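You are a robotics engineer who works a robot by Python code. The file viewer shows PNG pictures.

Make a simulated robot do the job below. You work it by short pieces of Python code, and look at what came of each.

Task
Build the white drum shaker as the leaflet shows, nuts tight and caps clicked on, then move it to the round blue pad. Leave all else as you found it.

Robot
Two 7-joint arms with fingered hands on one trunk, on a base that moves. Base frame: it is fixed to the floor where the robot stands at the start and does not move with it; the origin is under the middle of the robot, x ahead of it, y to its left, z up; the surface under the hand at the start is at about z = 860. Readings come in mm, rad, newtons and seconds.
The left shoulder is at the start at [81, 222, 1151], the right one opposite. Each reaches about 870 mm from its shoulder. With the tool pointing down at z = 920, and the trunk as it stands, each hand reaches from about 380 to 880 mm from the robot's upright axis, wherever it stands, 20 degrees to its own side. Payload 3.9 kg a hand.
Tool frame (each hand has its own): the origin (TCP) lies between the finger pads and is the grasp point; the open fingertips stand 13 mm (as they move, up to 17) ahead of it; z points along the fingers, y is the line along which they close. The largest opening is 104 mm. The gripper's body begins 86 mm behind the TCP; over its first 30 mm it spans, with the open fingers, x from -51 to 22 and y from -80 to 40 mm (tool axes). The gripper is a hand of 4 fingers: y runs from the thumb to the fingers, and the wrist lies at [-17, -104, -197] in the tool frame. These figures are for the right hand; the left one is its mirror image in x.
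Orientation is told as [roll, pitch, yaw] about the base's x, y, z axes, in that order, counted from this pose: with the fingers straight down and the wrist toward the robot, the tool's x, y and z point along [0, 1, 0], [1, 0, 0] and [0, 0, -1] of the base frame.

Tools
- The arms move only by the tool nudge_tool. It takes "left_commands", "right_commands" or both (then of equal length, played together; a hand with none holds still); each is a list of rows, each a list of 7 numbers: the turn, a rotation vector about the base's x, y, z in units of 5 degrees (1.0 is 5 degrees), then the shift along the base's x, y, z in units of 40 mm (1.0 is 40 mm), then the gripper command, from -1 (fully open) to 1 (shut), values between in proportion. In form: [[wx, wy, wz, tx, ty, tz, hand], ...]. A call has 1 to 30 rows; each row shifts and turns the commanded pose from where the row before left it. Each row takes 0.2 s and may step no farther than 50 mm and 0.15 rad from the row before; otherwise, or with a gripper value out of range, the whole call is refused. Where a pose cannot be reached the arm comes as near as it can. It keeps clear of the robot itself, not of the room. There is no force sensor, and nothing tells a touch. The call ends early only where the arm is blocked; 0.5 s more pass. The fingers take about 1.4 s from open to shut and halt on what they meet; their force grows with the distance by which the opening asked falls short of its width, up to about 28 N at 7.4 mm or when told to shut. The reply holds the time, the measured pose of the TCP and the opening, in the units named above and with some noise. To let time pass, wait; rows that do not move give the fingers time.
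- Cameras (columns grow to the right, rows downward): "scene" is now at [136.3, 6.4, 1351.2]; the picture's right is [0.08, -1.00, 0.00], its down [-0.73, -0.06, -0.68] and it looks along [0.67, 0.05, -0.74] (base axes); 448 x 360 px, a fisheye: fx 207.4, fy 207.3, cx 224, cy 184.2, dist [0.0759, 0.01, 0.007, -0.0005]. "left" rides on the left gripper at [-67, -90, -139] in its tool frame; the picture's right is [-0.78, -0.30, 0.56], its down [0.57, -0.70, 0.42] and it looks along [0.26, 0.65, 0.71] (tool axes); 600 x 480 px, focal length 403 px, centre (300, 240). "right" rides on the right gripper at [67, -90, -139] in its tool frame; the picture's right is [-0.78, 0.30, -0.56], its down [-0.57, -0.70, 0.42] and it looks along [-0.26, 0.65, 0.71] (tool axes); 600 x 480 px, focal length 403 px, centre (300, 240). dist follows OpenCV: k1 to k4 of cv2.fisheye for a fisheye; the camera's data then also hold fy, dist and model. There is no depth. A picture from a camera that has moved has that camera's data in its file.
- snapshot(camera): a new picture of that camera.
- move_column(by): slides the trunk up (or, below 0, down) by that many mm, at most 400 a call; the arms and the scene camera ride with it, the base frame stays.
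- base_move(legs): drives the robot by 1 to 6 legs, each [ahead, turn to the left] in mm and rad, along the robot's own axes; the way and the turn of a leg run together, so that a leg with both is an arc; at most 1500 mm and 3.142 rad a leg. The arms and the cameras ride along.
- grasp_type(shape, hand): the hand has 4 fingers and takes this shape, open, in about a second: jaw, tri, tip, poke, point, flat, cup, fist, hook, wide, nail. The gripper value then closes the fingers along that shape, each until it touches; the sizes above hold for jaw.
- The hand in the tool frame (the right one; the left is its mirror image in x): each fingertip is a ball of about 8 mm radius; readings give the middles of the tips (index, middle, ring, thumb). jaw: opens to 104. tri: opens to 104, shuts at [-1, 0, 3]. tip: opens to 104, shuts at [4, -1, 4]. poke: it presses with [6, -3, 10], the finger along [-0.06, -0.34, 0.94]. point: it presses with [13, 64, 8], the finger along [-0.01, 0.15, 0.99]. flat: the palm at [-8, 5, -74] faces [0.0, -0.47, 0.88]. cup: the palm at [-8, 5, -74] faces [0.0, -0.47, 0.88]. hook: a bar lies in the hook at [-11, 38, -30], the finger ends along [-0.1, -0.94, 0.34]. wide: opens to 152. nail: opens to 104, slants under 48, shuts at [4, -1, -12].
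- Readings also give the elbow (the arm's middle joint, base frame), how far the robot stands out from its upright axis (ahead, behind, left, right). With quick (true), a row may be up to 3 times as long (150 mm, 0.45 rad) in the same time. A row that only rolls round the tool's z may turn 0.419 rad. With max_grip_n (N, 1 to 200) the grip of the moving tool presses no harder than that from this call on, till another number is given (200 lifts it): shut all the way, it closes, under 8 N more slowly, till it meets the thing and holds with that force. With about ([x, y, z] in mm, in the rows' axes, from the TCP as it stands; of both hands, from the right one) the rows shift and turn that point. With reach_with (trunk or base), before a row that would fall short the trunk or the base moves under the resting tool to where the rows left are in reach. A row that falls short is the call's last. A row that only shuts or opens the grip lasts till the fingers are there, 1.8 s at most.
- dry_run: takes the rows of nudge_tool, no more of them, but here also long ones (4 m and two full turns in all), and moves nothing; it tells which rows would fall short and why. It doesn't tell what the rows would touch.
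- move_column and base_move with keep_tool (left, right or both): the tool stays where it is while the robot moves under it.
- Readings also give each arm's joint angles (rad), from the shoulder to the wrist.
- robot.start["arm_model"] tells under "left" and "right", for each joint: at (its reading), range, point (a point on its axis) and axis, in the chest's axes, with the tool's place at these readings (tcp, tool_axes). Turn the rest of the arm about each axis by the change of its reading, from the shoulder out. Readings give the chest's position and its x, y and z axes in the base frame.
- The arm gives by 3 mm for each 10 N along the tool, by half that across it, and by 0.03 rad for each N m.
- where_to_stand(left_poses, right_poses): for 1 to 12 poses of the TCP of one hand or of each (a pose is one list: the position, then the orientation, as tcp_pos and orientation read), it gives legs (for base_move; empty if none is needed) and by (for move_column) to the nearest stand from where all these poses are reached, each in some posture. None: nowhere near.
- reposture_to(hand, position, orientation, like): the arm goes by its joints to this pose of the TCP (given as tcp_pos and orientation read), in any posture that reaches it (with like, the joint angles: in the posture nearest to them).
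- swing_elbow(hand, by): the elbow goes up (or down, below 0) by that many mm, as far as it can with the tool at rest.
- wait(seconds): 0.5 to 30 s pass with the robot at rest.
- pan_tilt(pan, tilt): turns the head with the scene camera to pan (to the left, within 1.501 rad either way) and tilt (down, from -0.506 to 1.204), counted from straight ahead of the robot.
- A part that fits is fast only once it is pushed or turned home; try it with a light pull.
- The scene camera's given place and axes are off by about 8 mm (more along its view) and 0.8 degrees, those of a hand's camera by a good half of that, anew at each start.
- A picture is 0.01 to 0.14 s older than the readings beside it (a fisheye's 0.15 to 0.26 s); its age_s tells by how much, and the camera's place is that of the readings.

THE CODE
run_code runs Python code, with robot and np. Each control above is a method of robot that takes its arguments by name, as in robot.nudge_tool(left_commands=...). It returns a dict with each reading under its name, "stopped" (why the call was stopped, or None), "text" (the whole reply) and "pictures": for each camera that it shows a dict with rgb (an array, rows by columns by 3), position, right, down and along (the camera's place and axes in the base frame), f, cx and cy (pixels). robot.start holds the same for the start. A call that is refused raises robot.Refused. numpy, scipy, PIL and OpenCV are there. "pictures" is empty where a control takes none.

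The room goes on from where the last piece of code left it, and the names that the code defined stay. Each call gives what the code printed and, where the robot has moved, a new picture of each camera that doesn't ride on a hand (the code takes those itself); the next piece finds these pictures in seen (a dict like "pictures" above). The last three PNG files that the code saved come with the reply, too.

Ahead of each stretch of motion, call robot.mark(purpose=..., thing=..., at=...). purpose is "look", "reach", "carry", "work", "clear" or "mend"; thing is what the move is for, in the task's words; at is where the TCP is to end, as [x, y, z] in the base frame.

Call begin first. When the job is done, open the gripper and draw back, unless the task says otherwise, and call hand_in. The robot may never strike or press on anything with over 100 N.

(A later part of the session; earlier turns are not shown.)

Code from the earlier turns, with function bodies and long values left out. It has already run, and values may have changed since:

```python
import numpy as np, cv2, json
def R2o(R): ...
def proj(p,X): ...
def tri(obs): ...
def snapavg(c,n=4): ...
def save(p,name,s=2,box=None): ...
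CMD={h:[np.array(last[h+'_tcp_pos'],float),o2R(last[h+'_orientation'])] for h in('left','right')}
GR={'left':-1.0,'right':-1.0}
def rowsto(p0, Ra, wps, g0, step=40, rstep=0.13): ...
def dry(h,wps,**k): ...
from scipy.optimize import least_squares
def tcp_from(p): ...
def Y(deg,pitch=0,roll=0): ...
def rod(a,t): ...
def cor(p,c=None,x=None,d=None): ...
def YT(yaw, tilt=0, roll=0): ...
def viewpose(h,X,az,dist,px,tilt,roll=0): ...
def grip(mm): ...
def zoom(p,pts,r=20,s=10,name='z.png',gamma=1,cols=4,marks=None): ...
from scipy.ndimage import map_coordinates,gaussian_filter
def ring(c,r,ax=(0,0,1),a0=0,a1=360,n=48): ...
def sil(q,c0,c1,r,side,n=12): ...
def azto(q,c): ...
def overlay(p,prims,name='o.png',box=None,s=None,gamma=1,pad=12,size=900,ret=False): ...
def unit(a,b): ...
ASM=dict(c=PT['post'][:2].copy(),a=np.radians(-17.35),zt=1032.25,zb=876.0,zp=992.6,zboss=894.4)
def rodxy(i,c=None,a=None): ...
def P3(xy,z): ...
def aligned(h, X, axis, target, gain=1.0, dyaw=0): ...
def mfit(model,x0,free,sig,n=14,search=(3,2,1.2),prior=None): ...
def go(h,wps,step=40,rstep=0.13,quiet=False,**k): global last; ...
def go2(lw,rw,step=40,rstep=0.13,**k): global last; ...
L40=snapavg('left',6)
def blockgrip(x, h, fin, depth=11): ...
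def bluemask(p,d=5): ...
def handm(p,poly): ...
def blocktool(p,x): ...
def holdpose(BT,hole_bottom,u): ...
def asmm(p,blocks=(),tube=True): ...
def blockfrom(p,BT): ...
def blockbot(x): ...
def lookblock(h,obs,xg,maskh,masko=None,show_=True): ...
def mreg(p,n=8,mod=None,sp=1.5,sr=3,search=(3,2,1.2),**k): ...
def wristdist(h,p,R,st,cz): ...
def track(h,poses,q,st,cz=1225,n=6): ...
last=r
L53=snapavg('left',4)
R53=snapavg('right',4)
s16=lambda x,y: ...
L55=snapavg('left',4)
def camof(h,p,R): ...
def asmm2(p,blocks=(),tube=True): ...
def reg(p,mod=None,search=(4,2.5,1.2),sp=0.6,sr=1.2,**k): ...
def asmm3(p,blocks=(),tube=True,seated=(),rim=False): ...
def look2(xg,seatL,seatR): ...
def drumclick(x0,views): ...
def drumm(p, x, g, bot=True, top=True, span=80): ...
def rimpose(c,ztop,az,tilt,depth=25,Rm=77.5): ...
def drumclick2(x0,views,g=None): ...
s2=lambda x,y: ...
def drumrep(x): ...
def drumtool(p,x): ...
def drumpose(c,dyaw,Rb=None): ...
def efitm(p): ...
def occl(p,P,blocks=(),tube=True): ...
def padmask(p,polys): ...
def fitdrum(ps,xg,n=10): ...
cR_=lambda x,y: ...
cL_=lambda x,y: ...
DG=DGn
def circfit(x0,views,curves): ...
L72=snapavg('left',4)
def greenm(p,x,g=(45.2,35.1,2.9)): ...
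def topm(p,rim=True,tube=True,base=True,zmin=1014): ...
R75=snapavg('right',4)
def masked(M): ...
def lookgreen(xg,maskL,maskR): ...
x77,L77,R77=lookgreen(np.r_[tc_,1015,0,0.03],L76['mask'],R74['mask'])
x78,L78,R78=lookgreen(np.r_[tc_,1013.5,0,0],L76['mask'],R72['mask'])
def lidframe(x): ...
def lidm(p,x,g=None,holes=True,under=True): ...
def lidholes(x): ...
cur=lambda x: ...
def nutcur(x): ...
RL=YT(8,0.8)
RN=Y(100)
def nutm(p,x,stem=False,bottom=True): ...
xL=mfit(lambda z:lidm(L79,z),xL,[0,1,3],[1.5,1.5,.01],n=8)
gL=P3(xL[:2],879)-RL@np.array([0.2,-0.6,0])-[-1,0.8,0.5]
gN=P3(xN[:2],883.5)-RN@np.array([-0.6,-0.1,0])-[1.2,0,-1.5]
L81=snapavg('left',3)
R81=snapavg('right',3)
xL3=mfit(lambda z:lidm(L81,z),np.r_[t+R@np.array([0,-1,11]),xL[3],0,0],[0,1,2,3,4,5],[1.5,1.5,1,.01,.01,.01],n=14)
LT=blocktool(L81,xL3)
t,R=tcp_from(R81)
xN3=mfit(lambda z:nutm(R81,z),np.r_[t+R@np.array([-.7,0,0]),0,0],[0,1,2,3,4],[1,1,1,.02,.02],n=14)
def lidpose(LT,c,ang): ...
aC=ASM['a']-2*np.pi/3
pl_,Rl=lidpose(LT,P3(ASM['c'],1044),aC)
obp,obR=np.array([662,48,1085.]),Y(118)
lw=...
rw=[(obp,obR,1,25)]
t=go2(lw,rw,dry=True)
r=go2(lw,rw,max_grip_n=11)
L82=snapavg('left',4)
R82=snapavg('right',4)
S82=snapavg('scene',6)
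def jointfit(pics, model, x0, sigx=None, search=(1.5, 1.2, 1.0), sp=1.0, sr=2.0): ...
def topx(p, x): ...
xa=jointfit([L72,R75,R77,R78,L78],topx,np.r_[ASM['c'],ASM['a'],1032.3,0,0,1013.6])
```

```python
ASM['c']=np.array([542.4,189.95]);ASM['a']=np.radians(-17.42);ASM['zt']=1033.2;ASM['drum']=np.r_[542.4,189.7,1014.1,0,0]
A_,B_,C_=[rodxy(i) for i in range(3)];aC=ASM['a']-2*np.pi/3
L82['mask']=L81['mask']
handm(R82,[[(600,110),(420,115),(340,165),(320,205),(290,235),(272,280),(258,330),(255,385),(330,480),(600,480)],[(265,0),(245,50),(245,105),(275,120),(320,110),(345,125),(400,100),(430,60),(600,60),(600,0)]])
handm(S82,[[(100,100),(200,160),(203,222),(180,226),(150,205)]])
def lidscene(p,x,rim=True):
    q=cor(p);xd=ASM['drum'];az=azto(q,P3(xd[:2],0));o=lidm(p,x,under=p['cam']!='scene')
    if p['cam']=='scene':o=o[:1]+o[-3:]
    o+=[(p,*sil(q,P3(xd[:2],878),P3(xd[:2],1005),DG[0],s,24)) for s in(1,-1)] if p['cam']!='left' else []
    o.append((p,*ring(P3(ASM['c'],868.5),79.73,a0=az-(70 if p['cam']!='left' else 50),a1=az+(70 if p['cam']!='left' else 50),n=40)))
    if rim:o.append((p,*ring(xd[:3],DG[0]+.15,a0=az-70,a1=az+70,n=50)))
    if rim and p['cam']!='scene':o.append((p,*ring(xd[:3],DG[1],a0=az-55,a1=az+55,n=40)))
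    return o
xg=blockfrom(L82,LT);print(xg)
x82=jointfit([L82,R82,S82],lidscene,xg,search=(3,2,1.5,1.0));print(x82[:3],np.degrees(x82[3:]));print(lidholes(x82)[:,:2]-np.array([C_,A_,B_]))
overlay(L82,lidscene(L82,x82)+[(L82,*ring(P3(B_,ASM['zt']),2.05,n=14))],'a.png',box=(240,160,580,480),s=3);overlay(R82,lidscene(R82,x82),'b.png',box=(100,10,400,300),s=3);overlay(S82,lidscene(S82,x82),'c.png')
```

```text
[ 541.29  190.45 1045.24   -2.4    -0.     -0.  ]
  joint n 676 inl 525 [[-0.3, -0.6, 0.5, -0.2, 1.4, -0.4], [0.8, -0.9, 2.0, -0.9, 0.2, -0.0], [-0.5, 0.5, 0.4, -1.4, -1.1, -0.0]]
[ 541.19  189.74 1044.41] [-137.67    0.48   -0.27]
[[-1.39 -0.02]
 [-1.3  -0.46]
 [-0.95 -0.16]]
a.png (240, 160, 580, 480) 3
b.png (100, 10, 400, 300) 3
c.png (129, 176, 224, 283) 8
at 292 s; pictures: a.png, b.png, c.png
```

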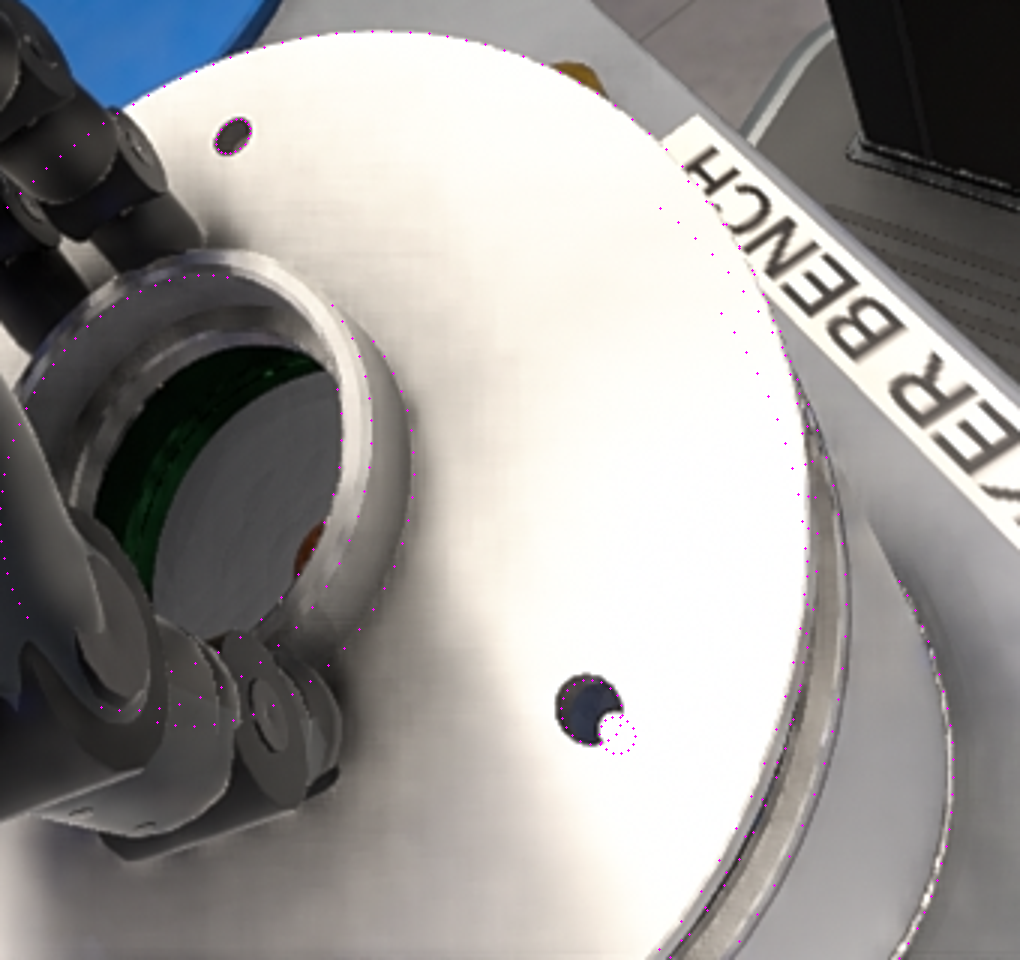

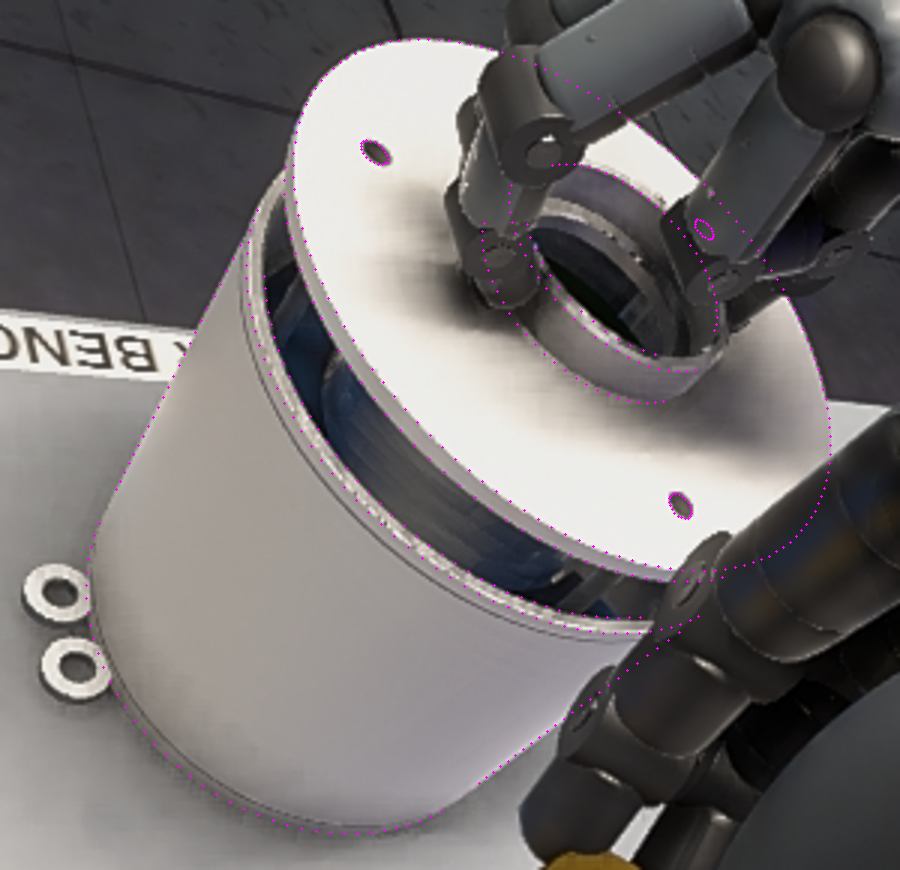

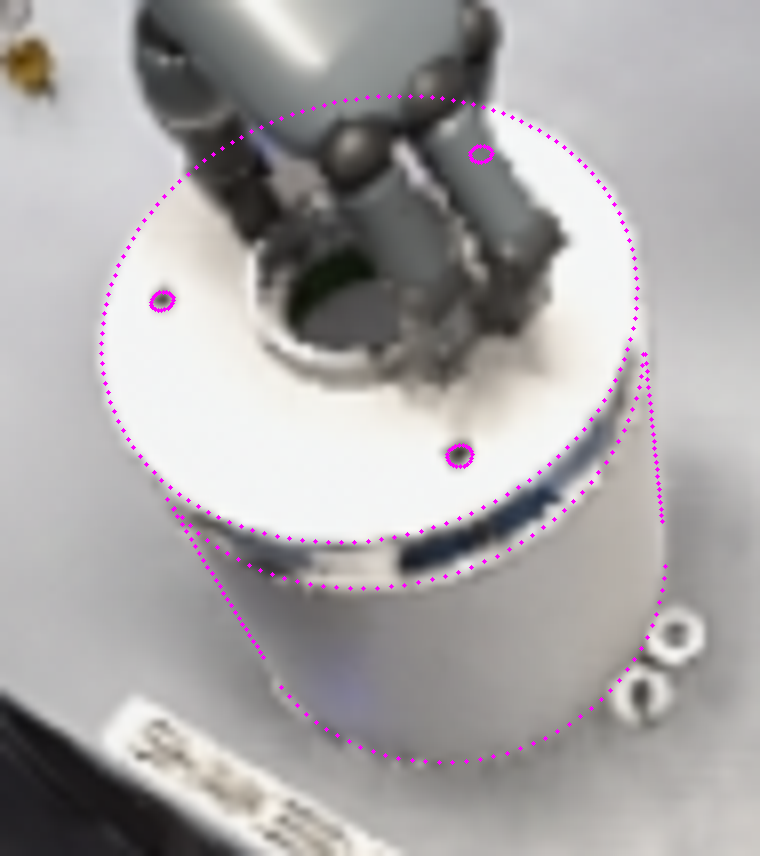

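```python
pn,Rn=aligned('left',x82[:3],unit(*x82[4:]),P3(ASM['c'],1041),gain=0.8,dyaw=aC-x82[3])
r=go('left',[(pn,Rn,1,2),(pn+[0,0,-9],Rn,1,2.5)],max_grip_n=11)
L83=snapavg('left',4);R83=snapavg('right',4);S83=snapavg('scene',6)
for a,b in((L83,L82),(R83,R82),(S83,S82)):a['mask']=b['mask']
R83['dp']=R82['dp'].copy();S83['dp']=S82['dp'].copy()
x83=jointfit([L83,R83,S83],lambda p,x:lidscene(p,x,rim=p['cam']=='right'),np.r_[ASM['c'],1032,aC,0,0],search=(3,2,1.5,1.0));print(x83[:3],np.degrees(x83[3:]));print(lidholes(x83)[:,:2]-np.array([C_,A_,B_]))
overlay(L83,lidm(L83,x83),'a.png',box=(240,160,580,480),s=3);overlay(R83,lidm(R83,x83),'b.png',box=(100,10,400,300),s=3)
```

```text
left pos [ 541.5  191.4 1043.5] ori [-0.011, -0.01, -1.944] open 58.4 err [-2.24  2.26  0.33] rerr 0.008
  joint n 644 inl 510 [[-0.4, -0.7, -0.3, -0.9, 1.6, -0.1], [0.6, -1.0, 2.3, -0.6, 0.4, -0.3], [-0.6, 0.8, 0.5, -2.0, -1.1, 0.0]]
[ 542.99  190.58 1032.98] [-137.65   -0.12   -0.31]
[[0.43 0.82]
 [0.52 0.4 ]
 [0.83 0.69]]
a.png (240, 160, 580, 480) 3
b.png (100, 10, 400, 300) 3
at 294 s; pictures: scene, a.png, b.png
```

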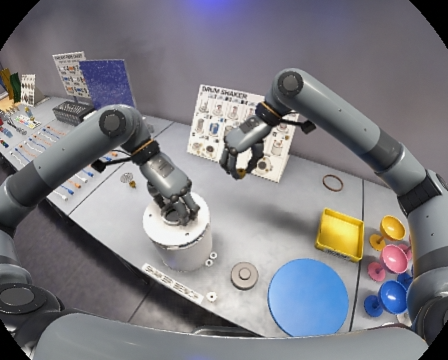

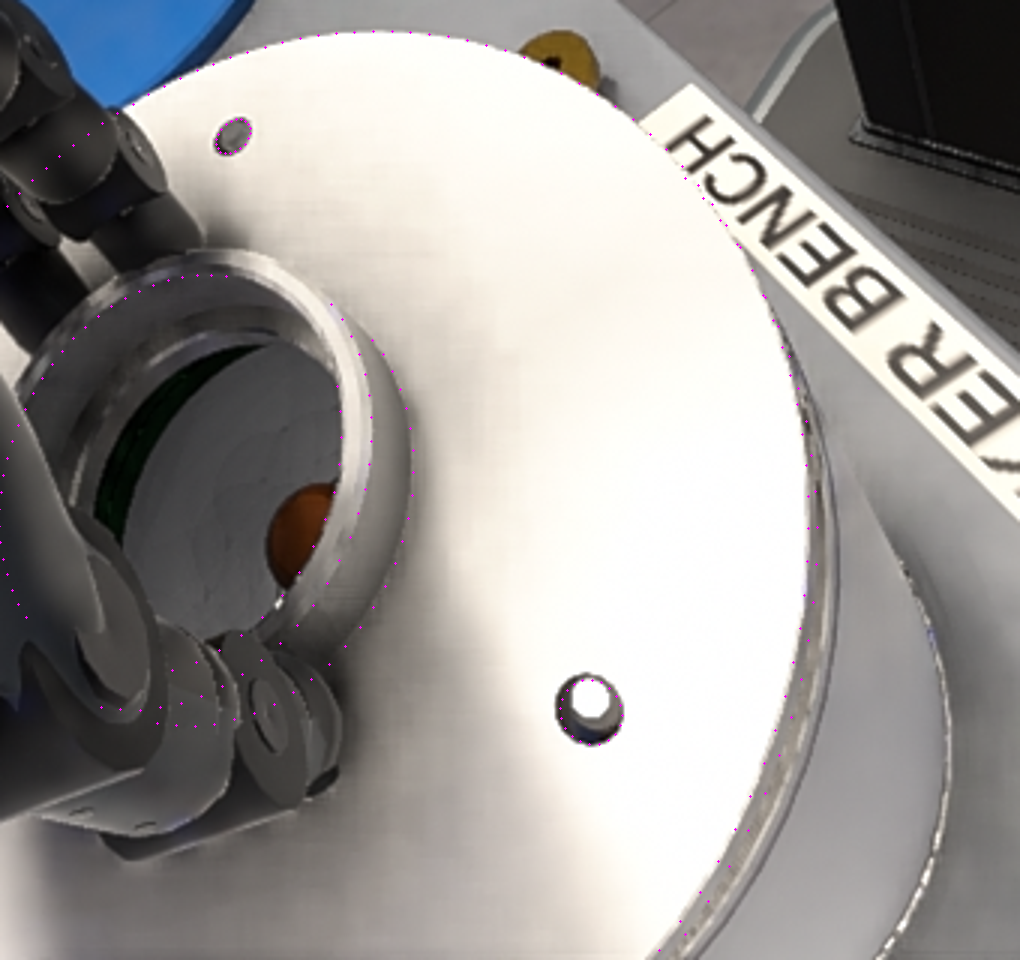

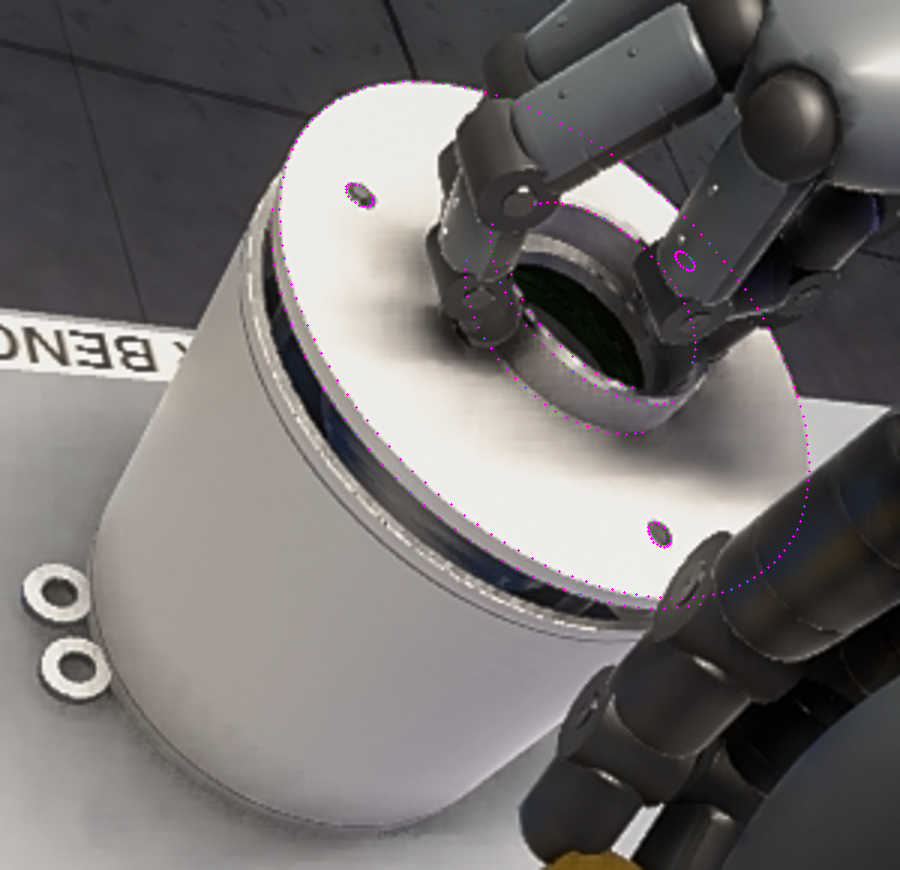

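```python
pe=pn+[-0.4,-0.5,-9-15.5]
r=go('left',[(pe,Rn,1,4)],max_grip_n=11)
L84=snapavg('left',4);R84=snapavg('right',4);S84=snapavg('scene',6)
for a,b in((L84,L82),(R84,R82),(S84,S82)):a['mask']=b['mask']
R84['dp']=R82['dp'].copy();S84['dp']=S82['dp'].copy()
x84=jointfit([L84,R84,S84],lambda p,x:lidscene(p,x,rim=False),np.r_[ASM['c'],1019.6,aC,0,0],search=(2,1.5,1.0));print(x84[:3],np.degrees(x84[3:]))
overlay(L84,lidm(L84,x84),'a.png',box=(240,160,580,480),s=3);overlay(R84,lidm(R84,x84)[:1],'b.png',box=(100,10,400,300),s=3)
```

```text
left pos [ 542.5  190.7 1032. ] ori [-0.007, -0.01, -1.944] open 58.4 err [-0.84  2.06  4.33] rerr 0.008
  joint n 541 inl 383 [[-1.1, 0.3, -1.1, -0.7, -0.5, 0.1], [0.4, -0.7, 2.0, 0.1, 1.2, 0.0], [-0.7, 0.4, 0.7, -1.1, -1.1, 0.0]]
[ 542.99  189.79 1020.42] [-137.51    0.03   -0.33]
a.png (240, 160, 580, 480) 3
b.png (100, 10, 400, 300) 3
at 295 s; pictures: scene, a.png, b.png
```

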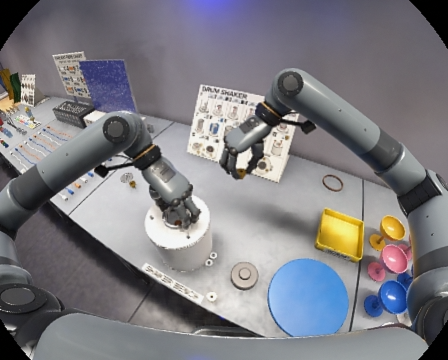

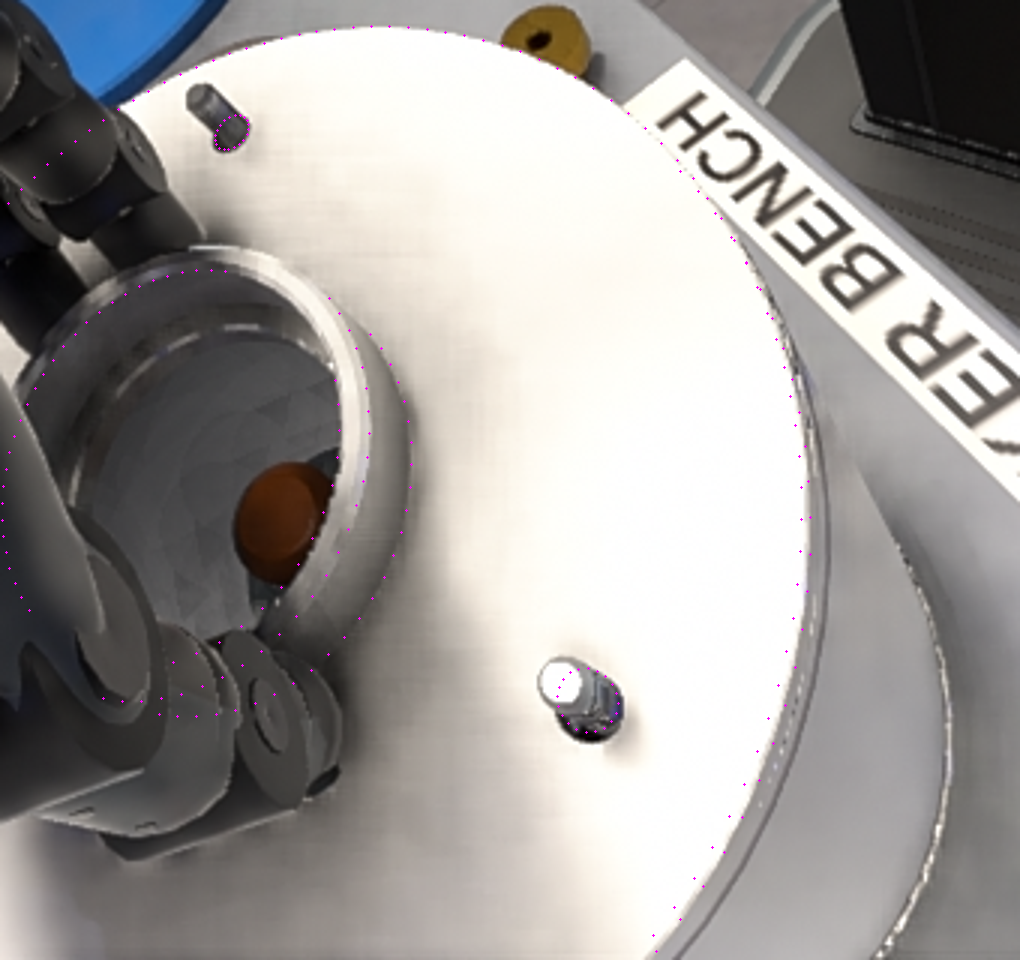

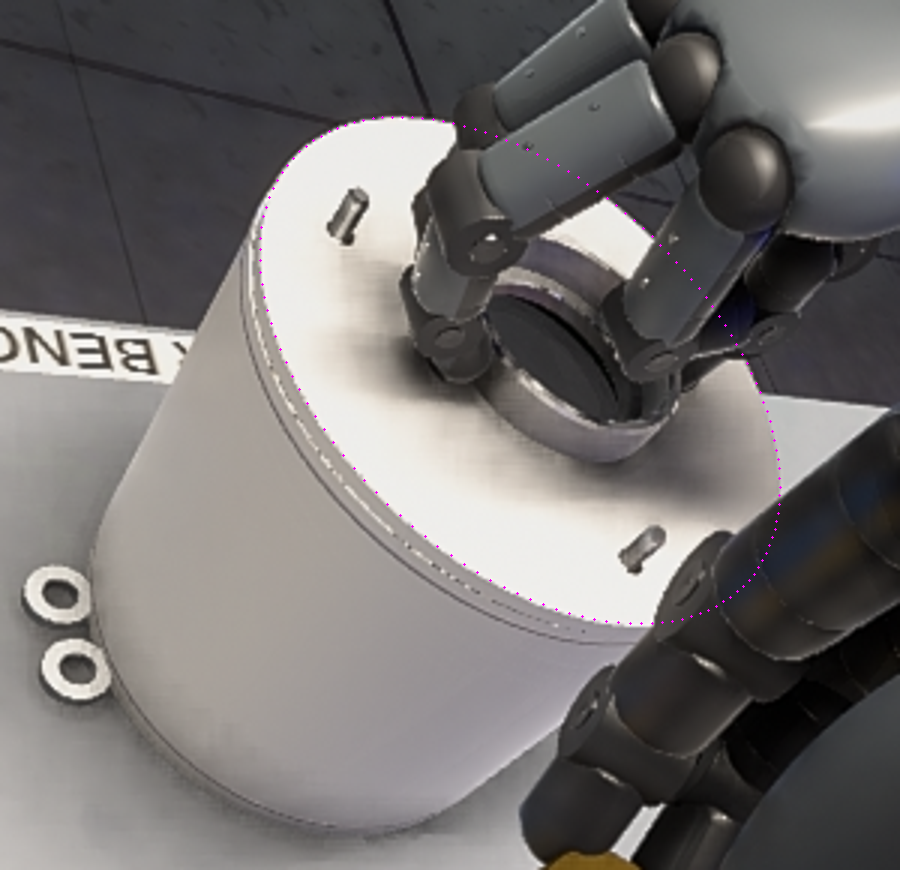

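```python
ASM['zlid']=1020.0
N3,_=tri([(cor(L40),*s16(437,433)),(cor(R53),*s16(425,117))]);print(N3,_)
for p in(L40,R53):p.pop('mask',None)
xN3=mfit(lambda z:nutm(L40,z)+nutm(R53,z),np.r_[N3[:2],884.1,0,0],[0,1],[2,2],n=8)
cs_=zoom(L53,[(481,426)],r=52,s=9,name='a.png');cs2=zoom(R53,[(298,86)],r=26,s=16,name='b.png');cs3=zoom(L55,[(465,462)],r=70,s=6,name='c.png')
```

```text
[751.89 467.05 880.6 ] [array([0.7, 0.2]), array([ 0.6, -0.2])]
   4034 [750.34 467.32]
   3821 [748.55 467.2 ]
   3813 [748.53 467.19]
a.png [(429, 374)] tile 936
b.png [(272, 60)] tile 832
c.png [(395, 392)] tile 840
at 295 s; pictures: a.png, b.png, c.png
```

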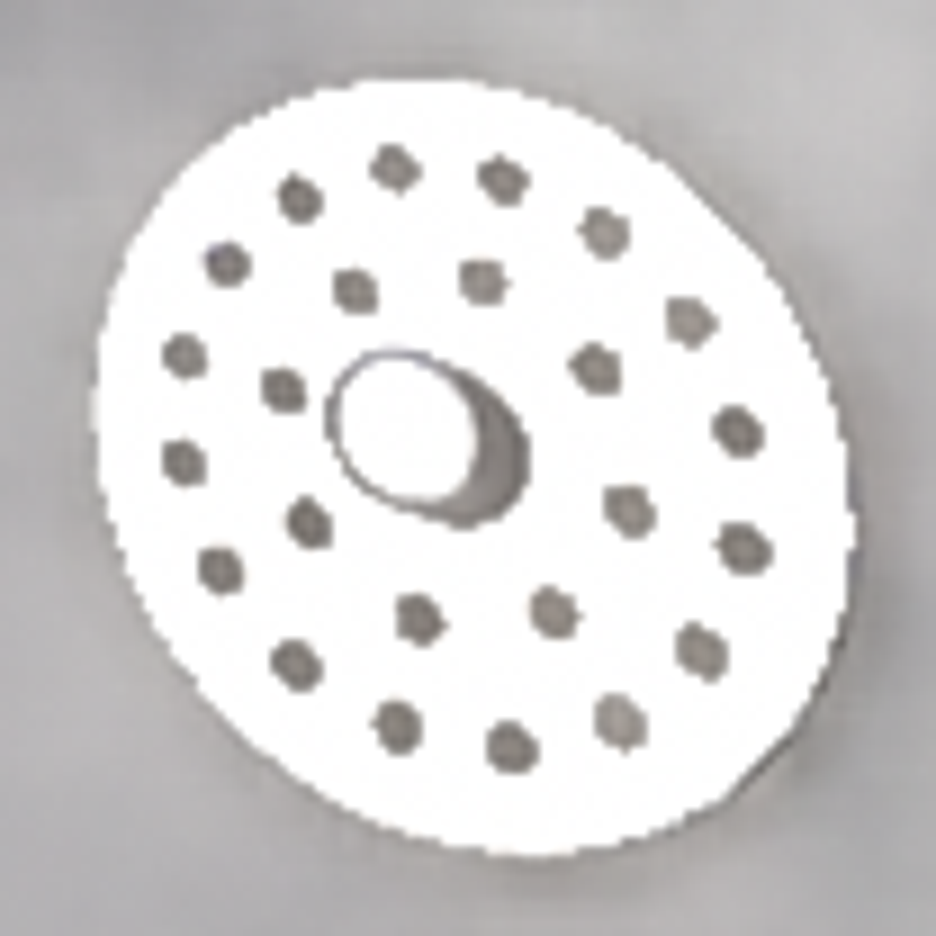

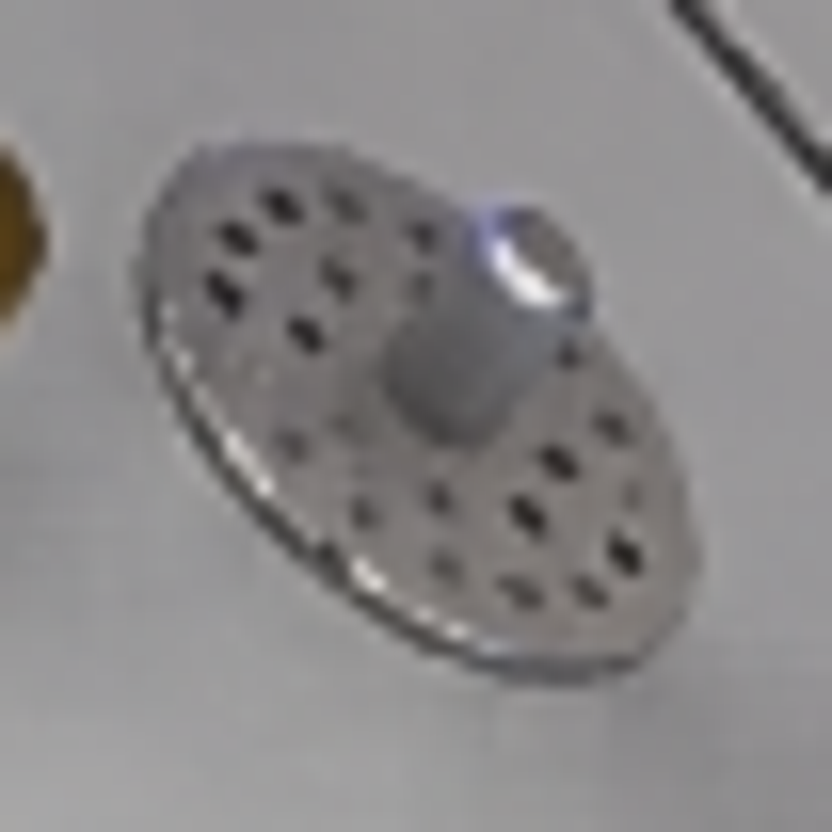

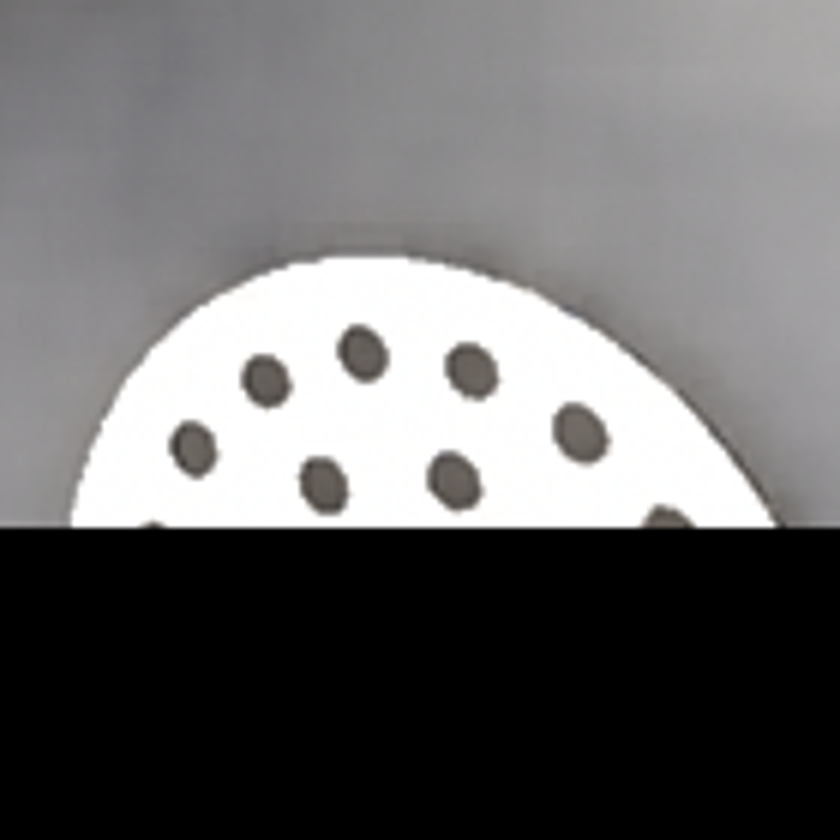

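```python
cur=lambda x:dict(o=ring(P3(x[:2],x[2]),x[3],n=720)[0],st=ring(P3(x[:2],x[4]),x[5],n=360)[0],sb=ring(P3(x[:2],x[2]),x[5],n=360)[0])
xS=circfit([786,510,865.5,27,882,6],[(L53,cs_,dict(o=[(95,400),(180,175),(420,78),(680,175),(855,520),(760,775),(530,856),(250,745),(120,560)],st=[(326,420),(390,348),(350,480)],sb=[(530,460),(470,528),(500,395)])),
 (R53,cs2,dict(o=[(150,290),(260,143),(420,195),(660,440),(700,570),(560,655),(370,580),(230,455)],st=[(515,203),(590,280),(480,240)],sb=[(385,380),(450,445)]))],cur)
N3=xN3[:2].copy();RN3=Y(-25);hv3=P3(N3,925)+RN3@np.array([0,-12,0])
lw=[(pe+[0,0,20],Rn,grip(76),10),(pe+[6,8,45],Rn,grip(76),14),((660,350,1040),Y(-68),grip(44),35),(hv3+[-12,-12,30],Y(-30),grip(44),35),(hv3,RN3,grip(44),18)]
print(dry('left',lw,step=40))
robot.mark(purpose='clear',thing='lid',at=[float(v) for v in pe+[6,8,45]])
r=go('left',[(pe+[0,0,3.5],Rn,1,4)],max_grip_n=11)
r=go('left',[(None,None,grip(76))],max_grip_n=11)
robot.mark(purpose='reach',thing='thumb nut',at=[float(v) for v in P3(N3,884)])
r=go('left',lw,max_grip_n=11)
L85=snapavg('left',3);R85=snapavg('right',4)
xN3=mfit(lambda z:nutm(L85,z),np.r_[N3,884.1,0,0],[0,1],[2,2],n=10);overlay(L85,nutm(L85,xN3),'a.png',pad=60);print(tcp_from(L85)[0]-CMD['left'][0]);save(R85,'b.png',3,(100,10,400,300))
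```

```text
rms 0.28 [793.09 520.79 864.88  28.05 881.64   5.61]
every row is in reach
left fingertips at the last pose, as now bent (base frame): [[767.0, 450.0, 921.0], [776.0, 468.0, 921.0], [747.0, 503.0, 990.0], [704.0, 490.0, 923.0]]
left pos [ 542.4  190.6 1032.2] ori [-0.009, -0.01, -1.944] open 58.5 err [-0.94  1.96  1.03] rerr 0.008
left pos [ 542.6  190.6 1031.9] ori [-0.009, -0.01, -1.944] open 79.7 err [-0.74  1.96  0.73] rerr 0.008
left pos [738.4 474.2 925.1] ori [-0.001, 0.001, -0.437] open 43.1 err [-1.06  1.8   0.1 ] rerr 0.002
   1988 [748.19 467.99]
   1988 [748.19 467.99]
   1988 [748.19 467.99]
a.png (256, 232, 426, 403) 5
[-1.04  2.88  1.69]
at 301 s; pictures: scene, a.png, b.png
```

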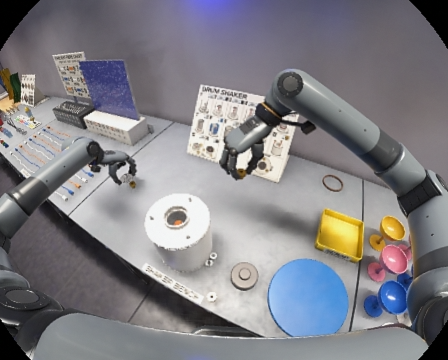

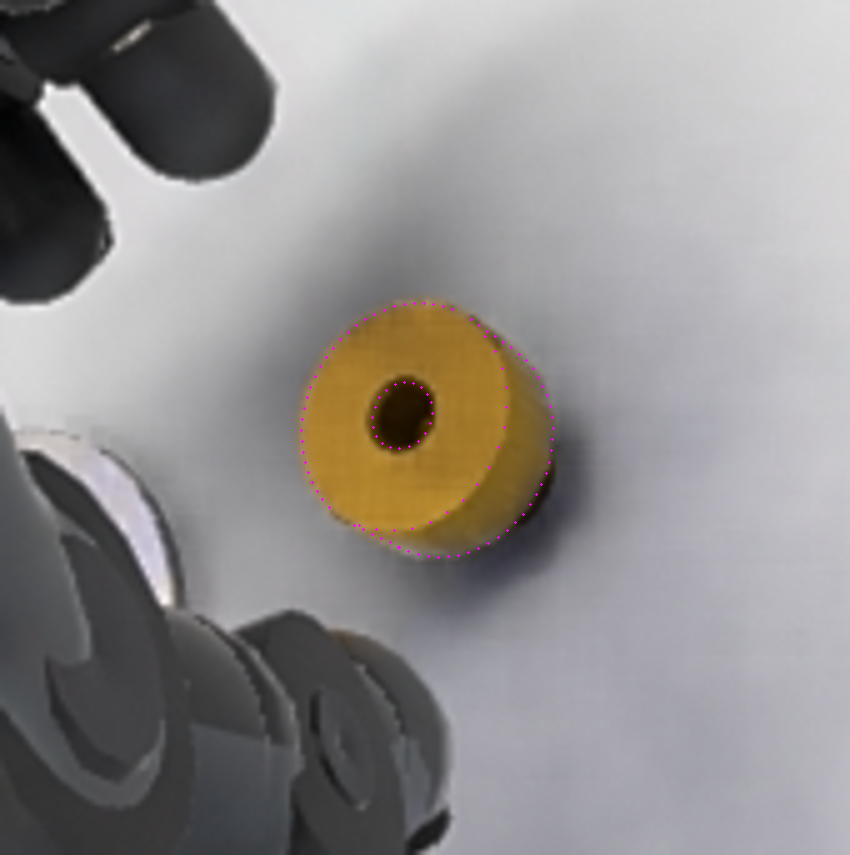

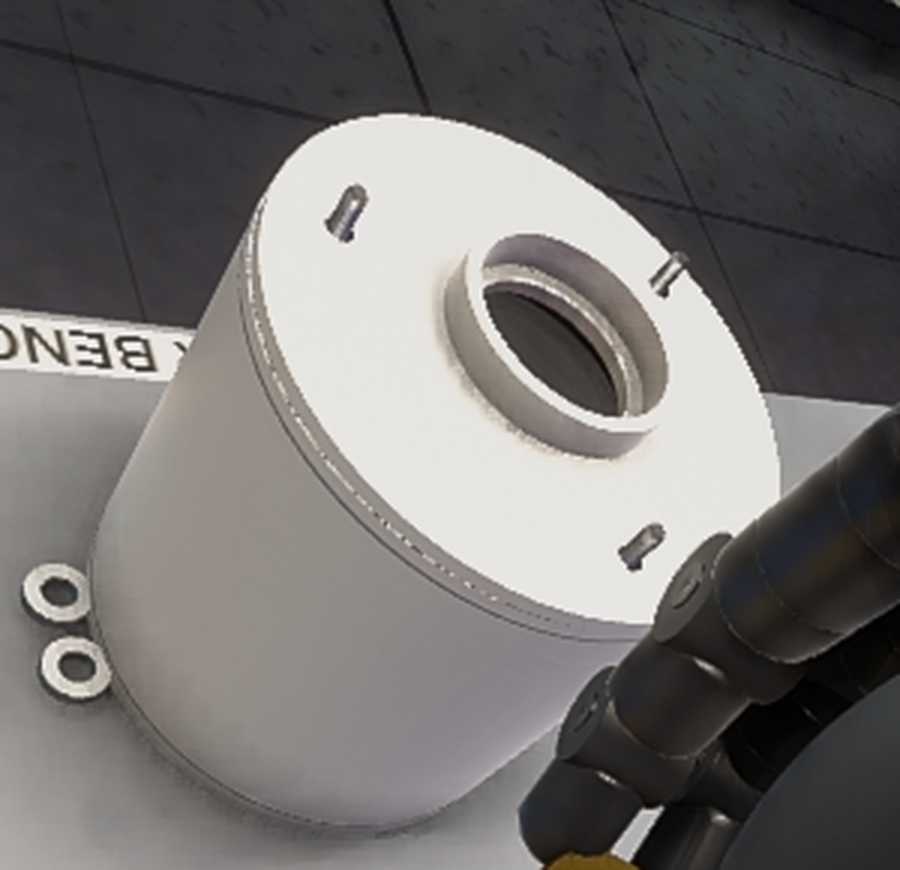

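```python
def span(h,xy,z,y0,sgn,lim=400,pre=()):
    # how far from yaw y0 the hand can turn at xy (dry run)
    w=list(pre)+[(P3(xy,z+30),Y(y0)),(P3(xy,z),Y(y0))];n0=len(rowsto(*CMD[h],w,GR[h],150,0.4)[0]);k=30-n0;st=min(15,lim/k)
    w+=[(P3(xy,z),Y(y0+sgn*st*(i+1))) for i in range(k)]
    t=dry(h,w).split('\n')[0]
    if t.startswith('every'):return y0+sgn*st*k,'all'
    import re;first=int(re.search(r'row (\d+)',t).group(1));return y0+sgn*st*(first-n0-1),t[t.find('('):][:120]
for nm,xy in(('A',A_),('C',C_),('B',B_)):
    print('right',nm,span('right',xy,1045,118,1),span('right',xy,1045,118,-1))
    print('left',nm,span('left',xy,1045,-90,1,pre=[((640,350,1080),Y(-70))]),span('left',xy,1045,-90,-1,pre=[((640,350,1080),Y(-70))]))
```

```text
right A (260.8571428571429, '(row 13: joint 6, 7 at its end (1 is at the shoulder); short by 1.0 mm and 0.105 rad; another posture of the arm reaches') (-82.0, "(row 17: the arm would meet the robot's body; short by 0.0 mm and 0.297 rad; another posture of the arm reaches the last")
left A (15, '(row 13: joint 4, 6 at its end (1 is at the shoulder); short by 2.0 mm and 0.279 rad; another posture of the arm reaches') (-255, '(row 17: joint 6, 7 at its end (1 is at the shoulder); short by 1.0 mm and 0.262 rad; another posture of the arm reaches')
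right C (295.77777777777777, '(row 16: joint 6, 7 at its end (1 is at the shoulder); short by 1.0 mm and 0.227 rad; another posture of the arm reaches') (-44.96296296296296, "(row 15: the arm would meet the robot's body; short by 0.0 mm and 0.087 rad; another posture of the arm reaches the last")
left C (-90, '(row 6: joint 3, 4 at its end (1 is at the shoulder); short by 2.0 mm and 0.209 rad; another posture of the arm reaches ') (-270, '(row 18: joint 4, 7 at its end (1 is at the shoulder); short by 1.0 mm and 0.262 rad; another posture of the arm reaches')
right B (206.88888888888889, "(row 10: the arm would meet the robot's body; short by 0.0 mm and 0.07 rad; another posture of the arm reaches the last ") (-59.77777777777777, "(row 16: the arm would meet the robot's body; short by 0.0 mm and 0.279 rad; another posture of the arm reaches the last")
left B (-60, '(row 7: joint 4, 5 at its end (1 is at the shoulder); short by 1.0 mm and 0.087 rad; another posture of the arm reaches ') (-255, '(row 16: joint 4, 6, 7 at its end (1 is at the shoulder); short by 1.0 mm and 0.262 rad; another posture of the arm reac')
at 301 s; pictures: scene
```

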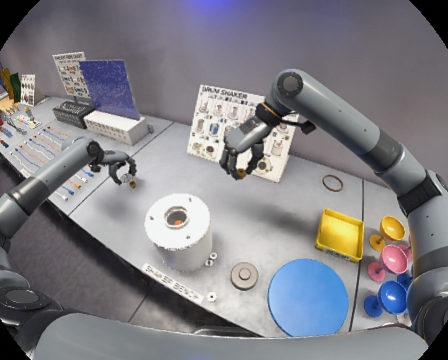

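```python
g3n=P3(xN3[:2],884)-RN3@np.array([0.6,-0.1,0])-[-1.0,2.3,0.9]
r=go('left',[(g3n+[0,0,16],RN3,grip(40),10),(g3n,RN3,grip(34),6)],max_grip_n=11)
L86=snapavg('left',3)
x86=mfit(lambda z:nutm(L86,z),xN3,[0,1],[1.5,1.5],n=10);t,R=tcp_from(L86);print('nut in tool',R.T@(x86[:3]-t),r['left_fingertips'])
overlay(L86,nutm(L86,x86),'a.png',pad=40)
for az,dist,px,tl in[(70,300,(400,170),30),(80,300,(400,170),30),(80,290,(410,200),35),(90,300,(380,160),30)]:
    p,R,yw,el=viewpose('left',P3(A_,1035),az,dist,px,tl);print(az,p.round(),round(yw),round(el),proj(camof('left',p,R),np.array([P3(B_,1035),P3(C_,1035)])).round().tolist(),'dist to A %.0f to centre %.0f'%(np.hypot(*(p[:2]-A_)),np.hypot(*(p[:2]-ASM['c']))))
```

```text
left pos [747.3 467.4 882.4] ori [-0.001, 0.003, -0.439] open 34.9 err [-1.72  2.29 -0.7 ] rerr 0.004
   1779 [749.29 466.45]
   1778 [749.29 466.43]
   1772 [749.28 466.17]
nut in tool [-0.56  0.12  0.43] [[-9.5, 25.1, 4.0], [11.7, 25.6, 3.7], [30.3, -7.6, -53.9], [0.2, -25.9, 3.2]]
a.png (231, 244, 371, 386) 6
70 [ 715.  282. 1059.] -108 18 [[569.0, 84.0], [485.0, 80.0]] dist to A 159 to centre 196
80 [ 694.  300. 1059.] -98 18 [[568.0, 100.0], [504.0, 73.0]] dist to A 159 to centre 187
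80 [ 688.  286. 1064.] -99 17 [[585.0, 127.0], [517.0, 104.0]] dist to A 143 to centre 174
90 [ 667.  317. 1045.] -90 16 [[529.0, 102.0], [499.0, 59.0]] dist to A 159 to centre 178
at 302 s; pictures: scene, a.png
```

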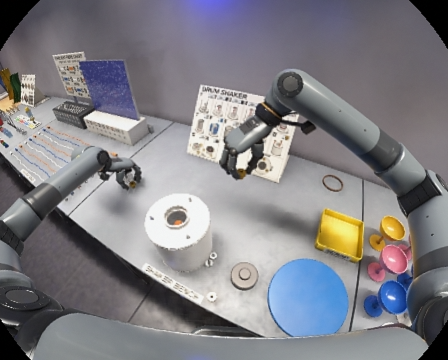

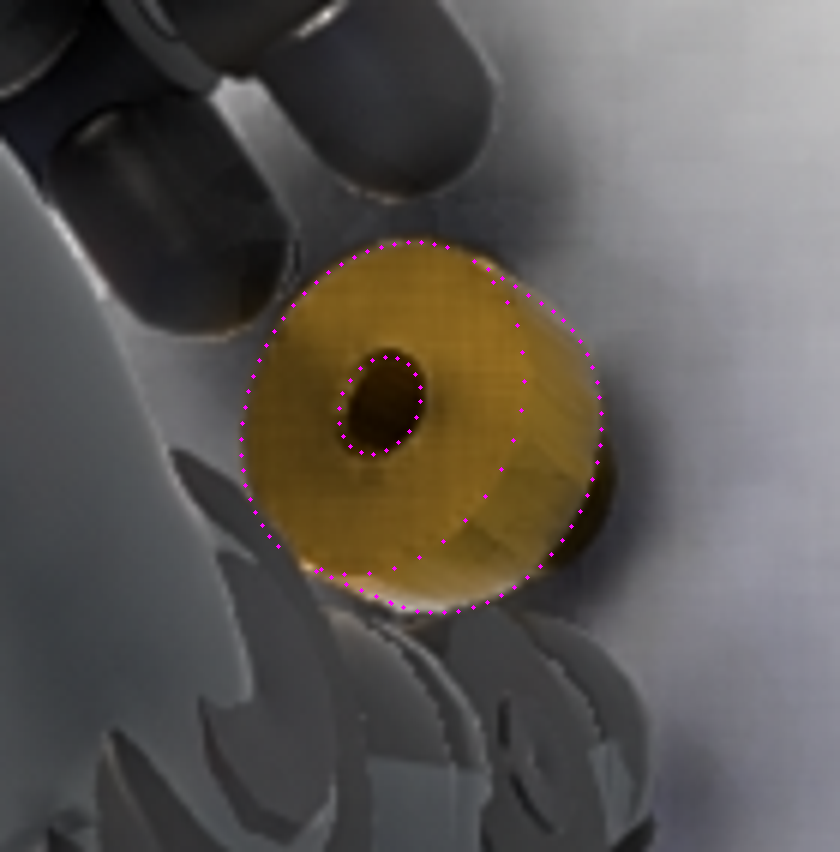

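```python
r=go('left',[(None,None,1)],max_grip_n=11);print(r['left_fingertips'])
oL=(np.array([688,325,1045.]),YT(-95,30))
NTr=np.array([-0.7,0.0,0.0])
def nutpose(xy,ztop,yaw,NT): R=Y(yaw);return P3(xy,ztop)-R@NT,R
pA,RA=nutpose(A_,1059.5,200,NTr);pA=pA+[-0.5,0.5,2.0]
lw=[(g3n+[0,0,8],RN3,1,8),(g3n+[-8,-14,70],Y(-30),1,25),(*oL,1,25)]
rw=[((630,120,1085),Y(160),1,25),(pA+[3,-6,12],Y(196),1,20),(pA,RA,1,6)]
t=go2(lw,rw,dry=True);print(t);assert t.startswith('every')
robot.mark(purpose='carry',thing='thumb nut',at=[float(v) for v in pA])
r=go2(lw,rw,max_grip_n=11)
L87=snapavg('left',4);R87=snapavg('right',4);save(L87,'a.png',1.6);save(R87,'b.png',1.6)
print(dry('right',[(pA-[0,0,8],RA)]+[(pA-[0,0,8],Y(200-15*i)) for i in range(1,20)]))
```

```text
left pos [747.4 467.3 882.5] ori [-0.001, 0.003, -0.439] open 19.1 err [-1.62  2.19 -0.6 ] rerr 0.004
[[-7.8, 15.6, 4.6], [10.7, 15.4, 3.3], [29.7, -7.5, -55.3], [-0.2, -19.3, 2.8]]
every row is in reach
left fingertips at the last pose, as now bent (base frame): [[677.0, 312.0, 1050.0], [696.0, 311.0, 1051.0], [719.0, 358.0, 1090.0], [688.0, 342.0, 1034.0]]
right fingertips at the last pose, as now bent (base frame): [[591.0, 159.0, 1055.0], [583.0, 176.0, 1056.0], [595.0, 200.0, 1124.0], [619.0, 177.0, 1056.0]]
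left pos [ 687.3  326.3 1045.3] ori [0.004, -0.523, -1.666] open 16.4 err [-0.7  1.3  0.3] rerr 0.007
right pos [ 602.   170.9 1058.8] ori [-0.007, -0.002, -2.787] open 16.7 err [ 0.7  -0.33 -2.7 ] rerr 0.009
right hand would fall short: row 20 (row 20: the arm would meet the robot's body; short by 0.0 mm and 0.105 rad; another posture of the arm reaches the last pose; with reach_with the robot looks for a place from which the rows are in reach)
right fingertips at the last pose, as now bent (base frame): [[611.0, 157.0, 1047.0], [592.0, 154.0, 1047.0], [572.0, 172.0, 1116.0], [600.0, 189.0, 1048.0]]
at 307 s; pictures: scene, a.png, b.png
```

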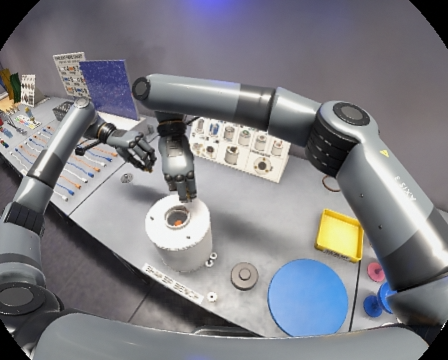

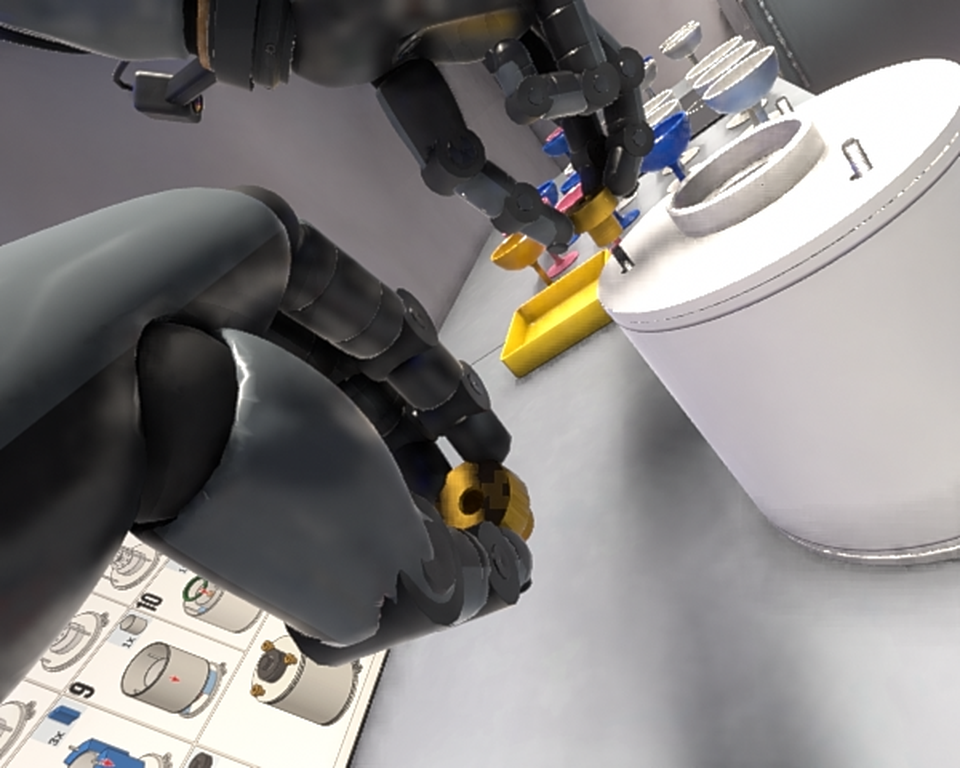

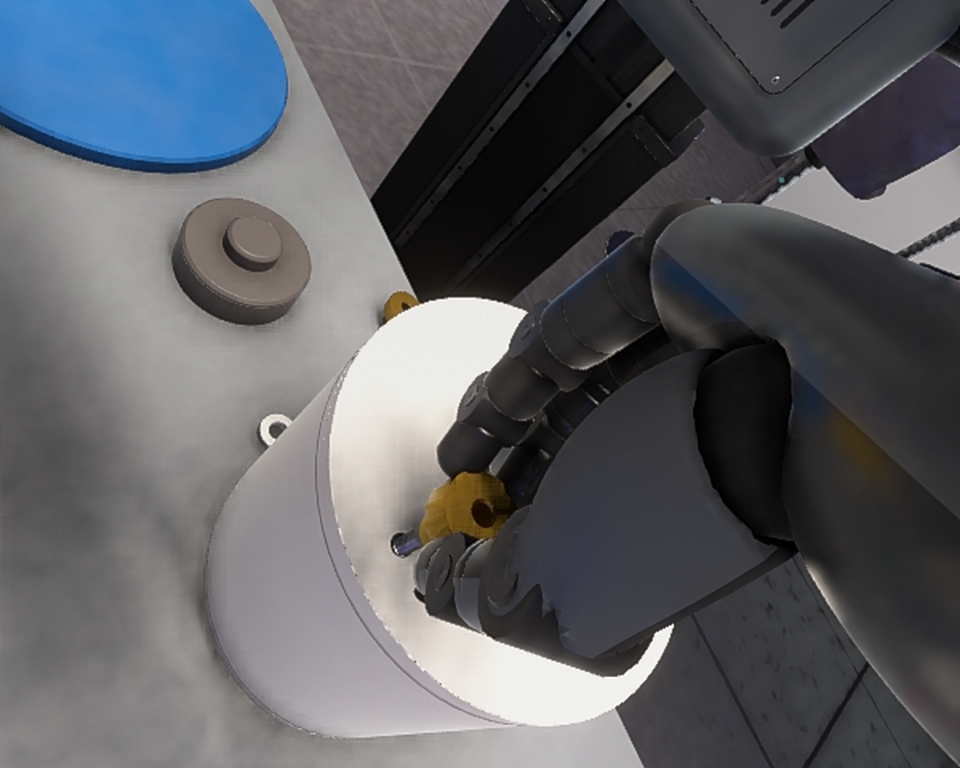

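```python
L87=snapavg('left',8);R87=snapavg('right',8);print(last['right_fingertips'],last['left_fingertips'])
ca_=zoom(L87,[(377,143)],r=32,s=14,name='a.png',gamma=0.8);cb_=zoom(R87,[(282,322)],r=46,s=10,name='b.png',gamma=0.7)
```

```text
[[8.2, 15.1, 4.1], [-11.7, 16.2, 4.3], [-29.5, -4.0, -65.0], [-0.8, -18.0, 2.9]] [[-7.8, 15.6, 4.6], [11.3, 14.6, 3.5], [30.1, -4.2, -63.5], [0.0, -18.5, 3.2]]
a.png [(345, 111)] tile 896
b.png [(236, 276)] tile 920
at 307 s; pictures: a.png, b.png
```

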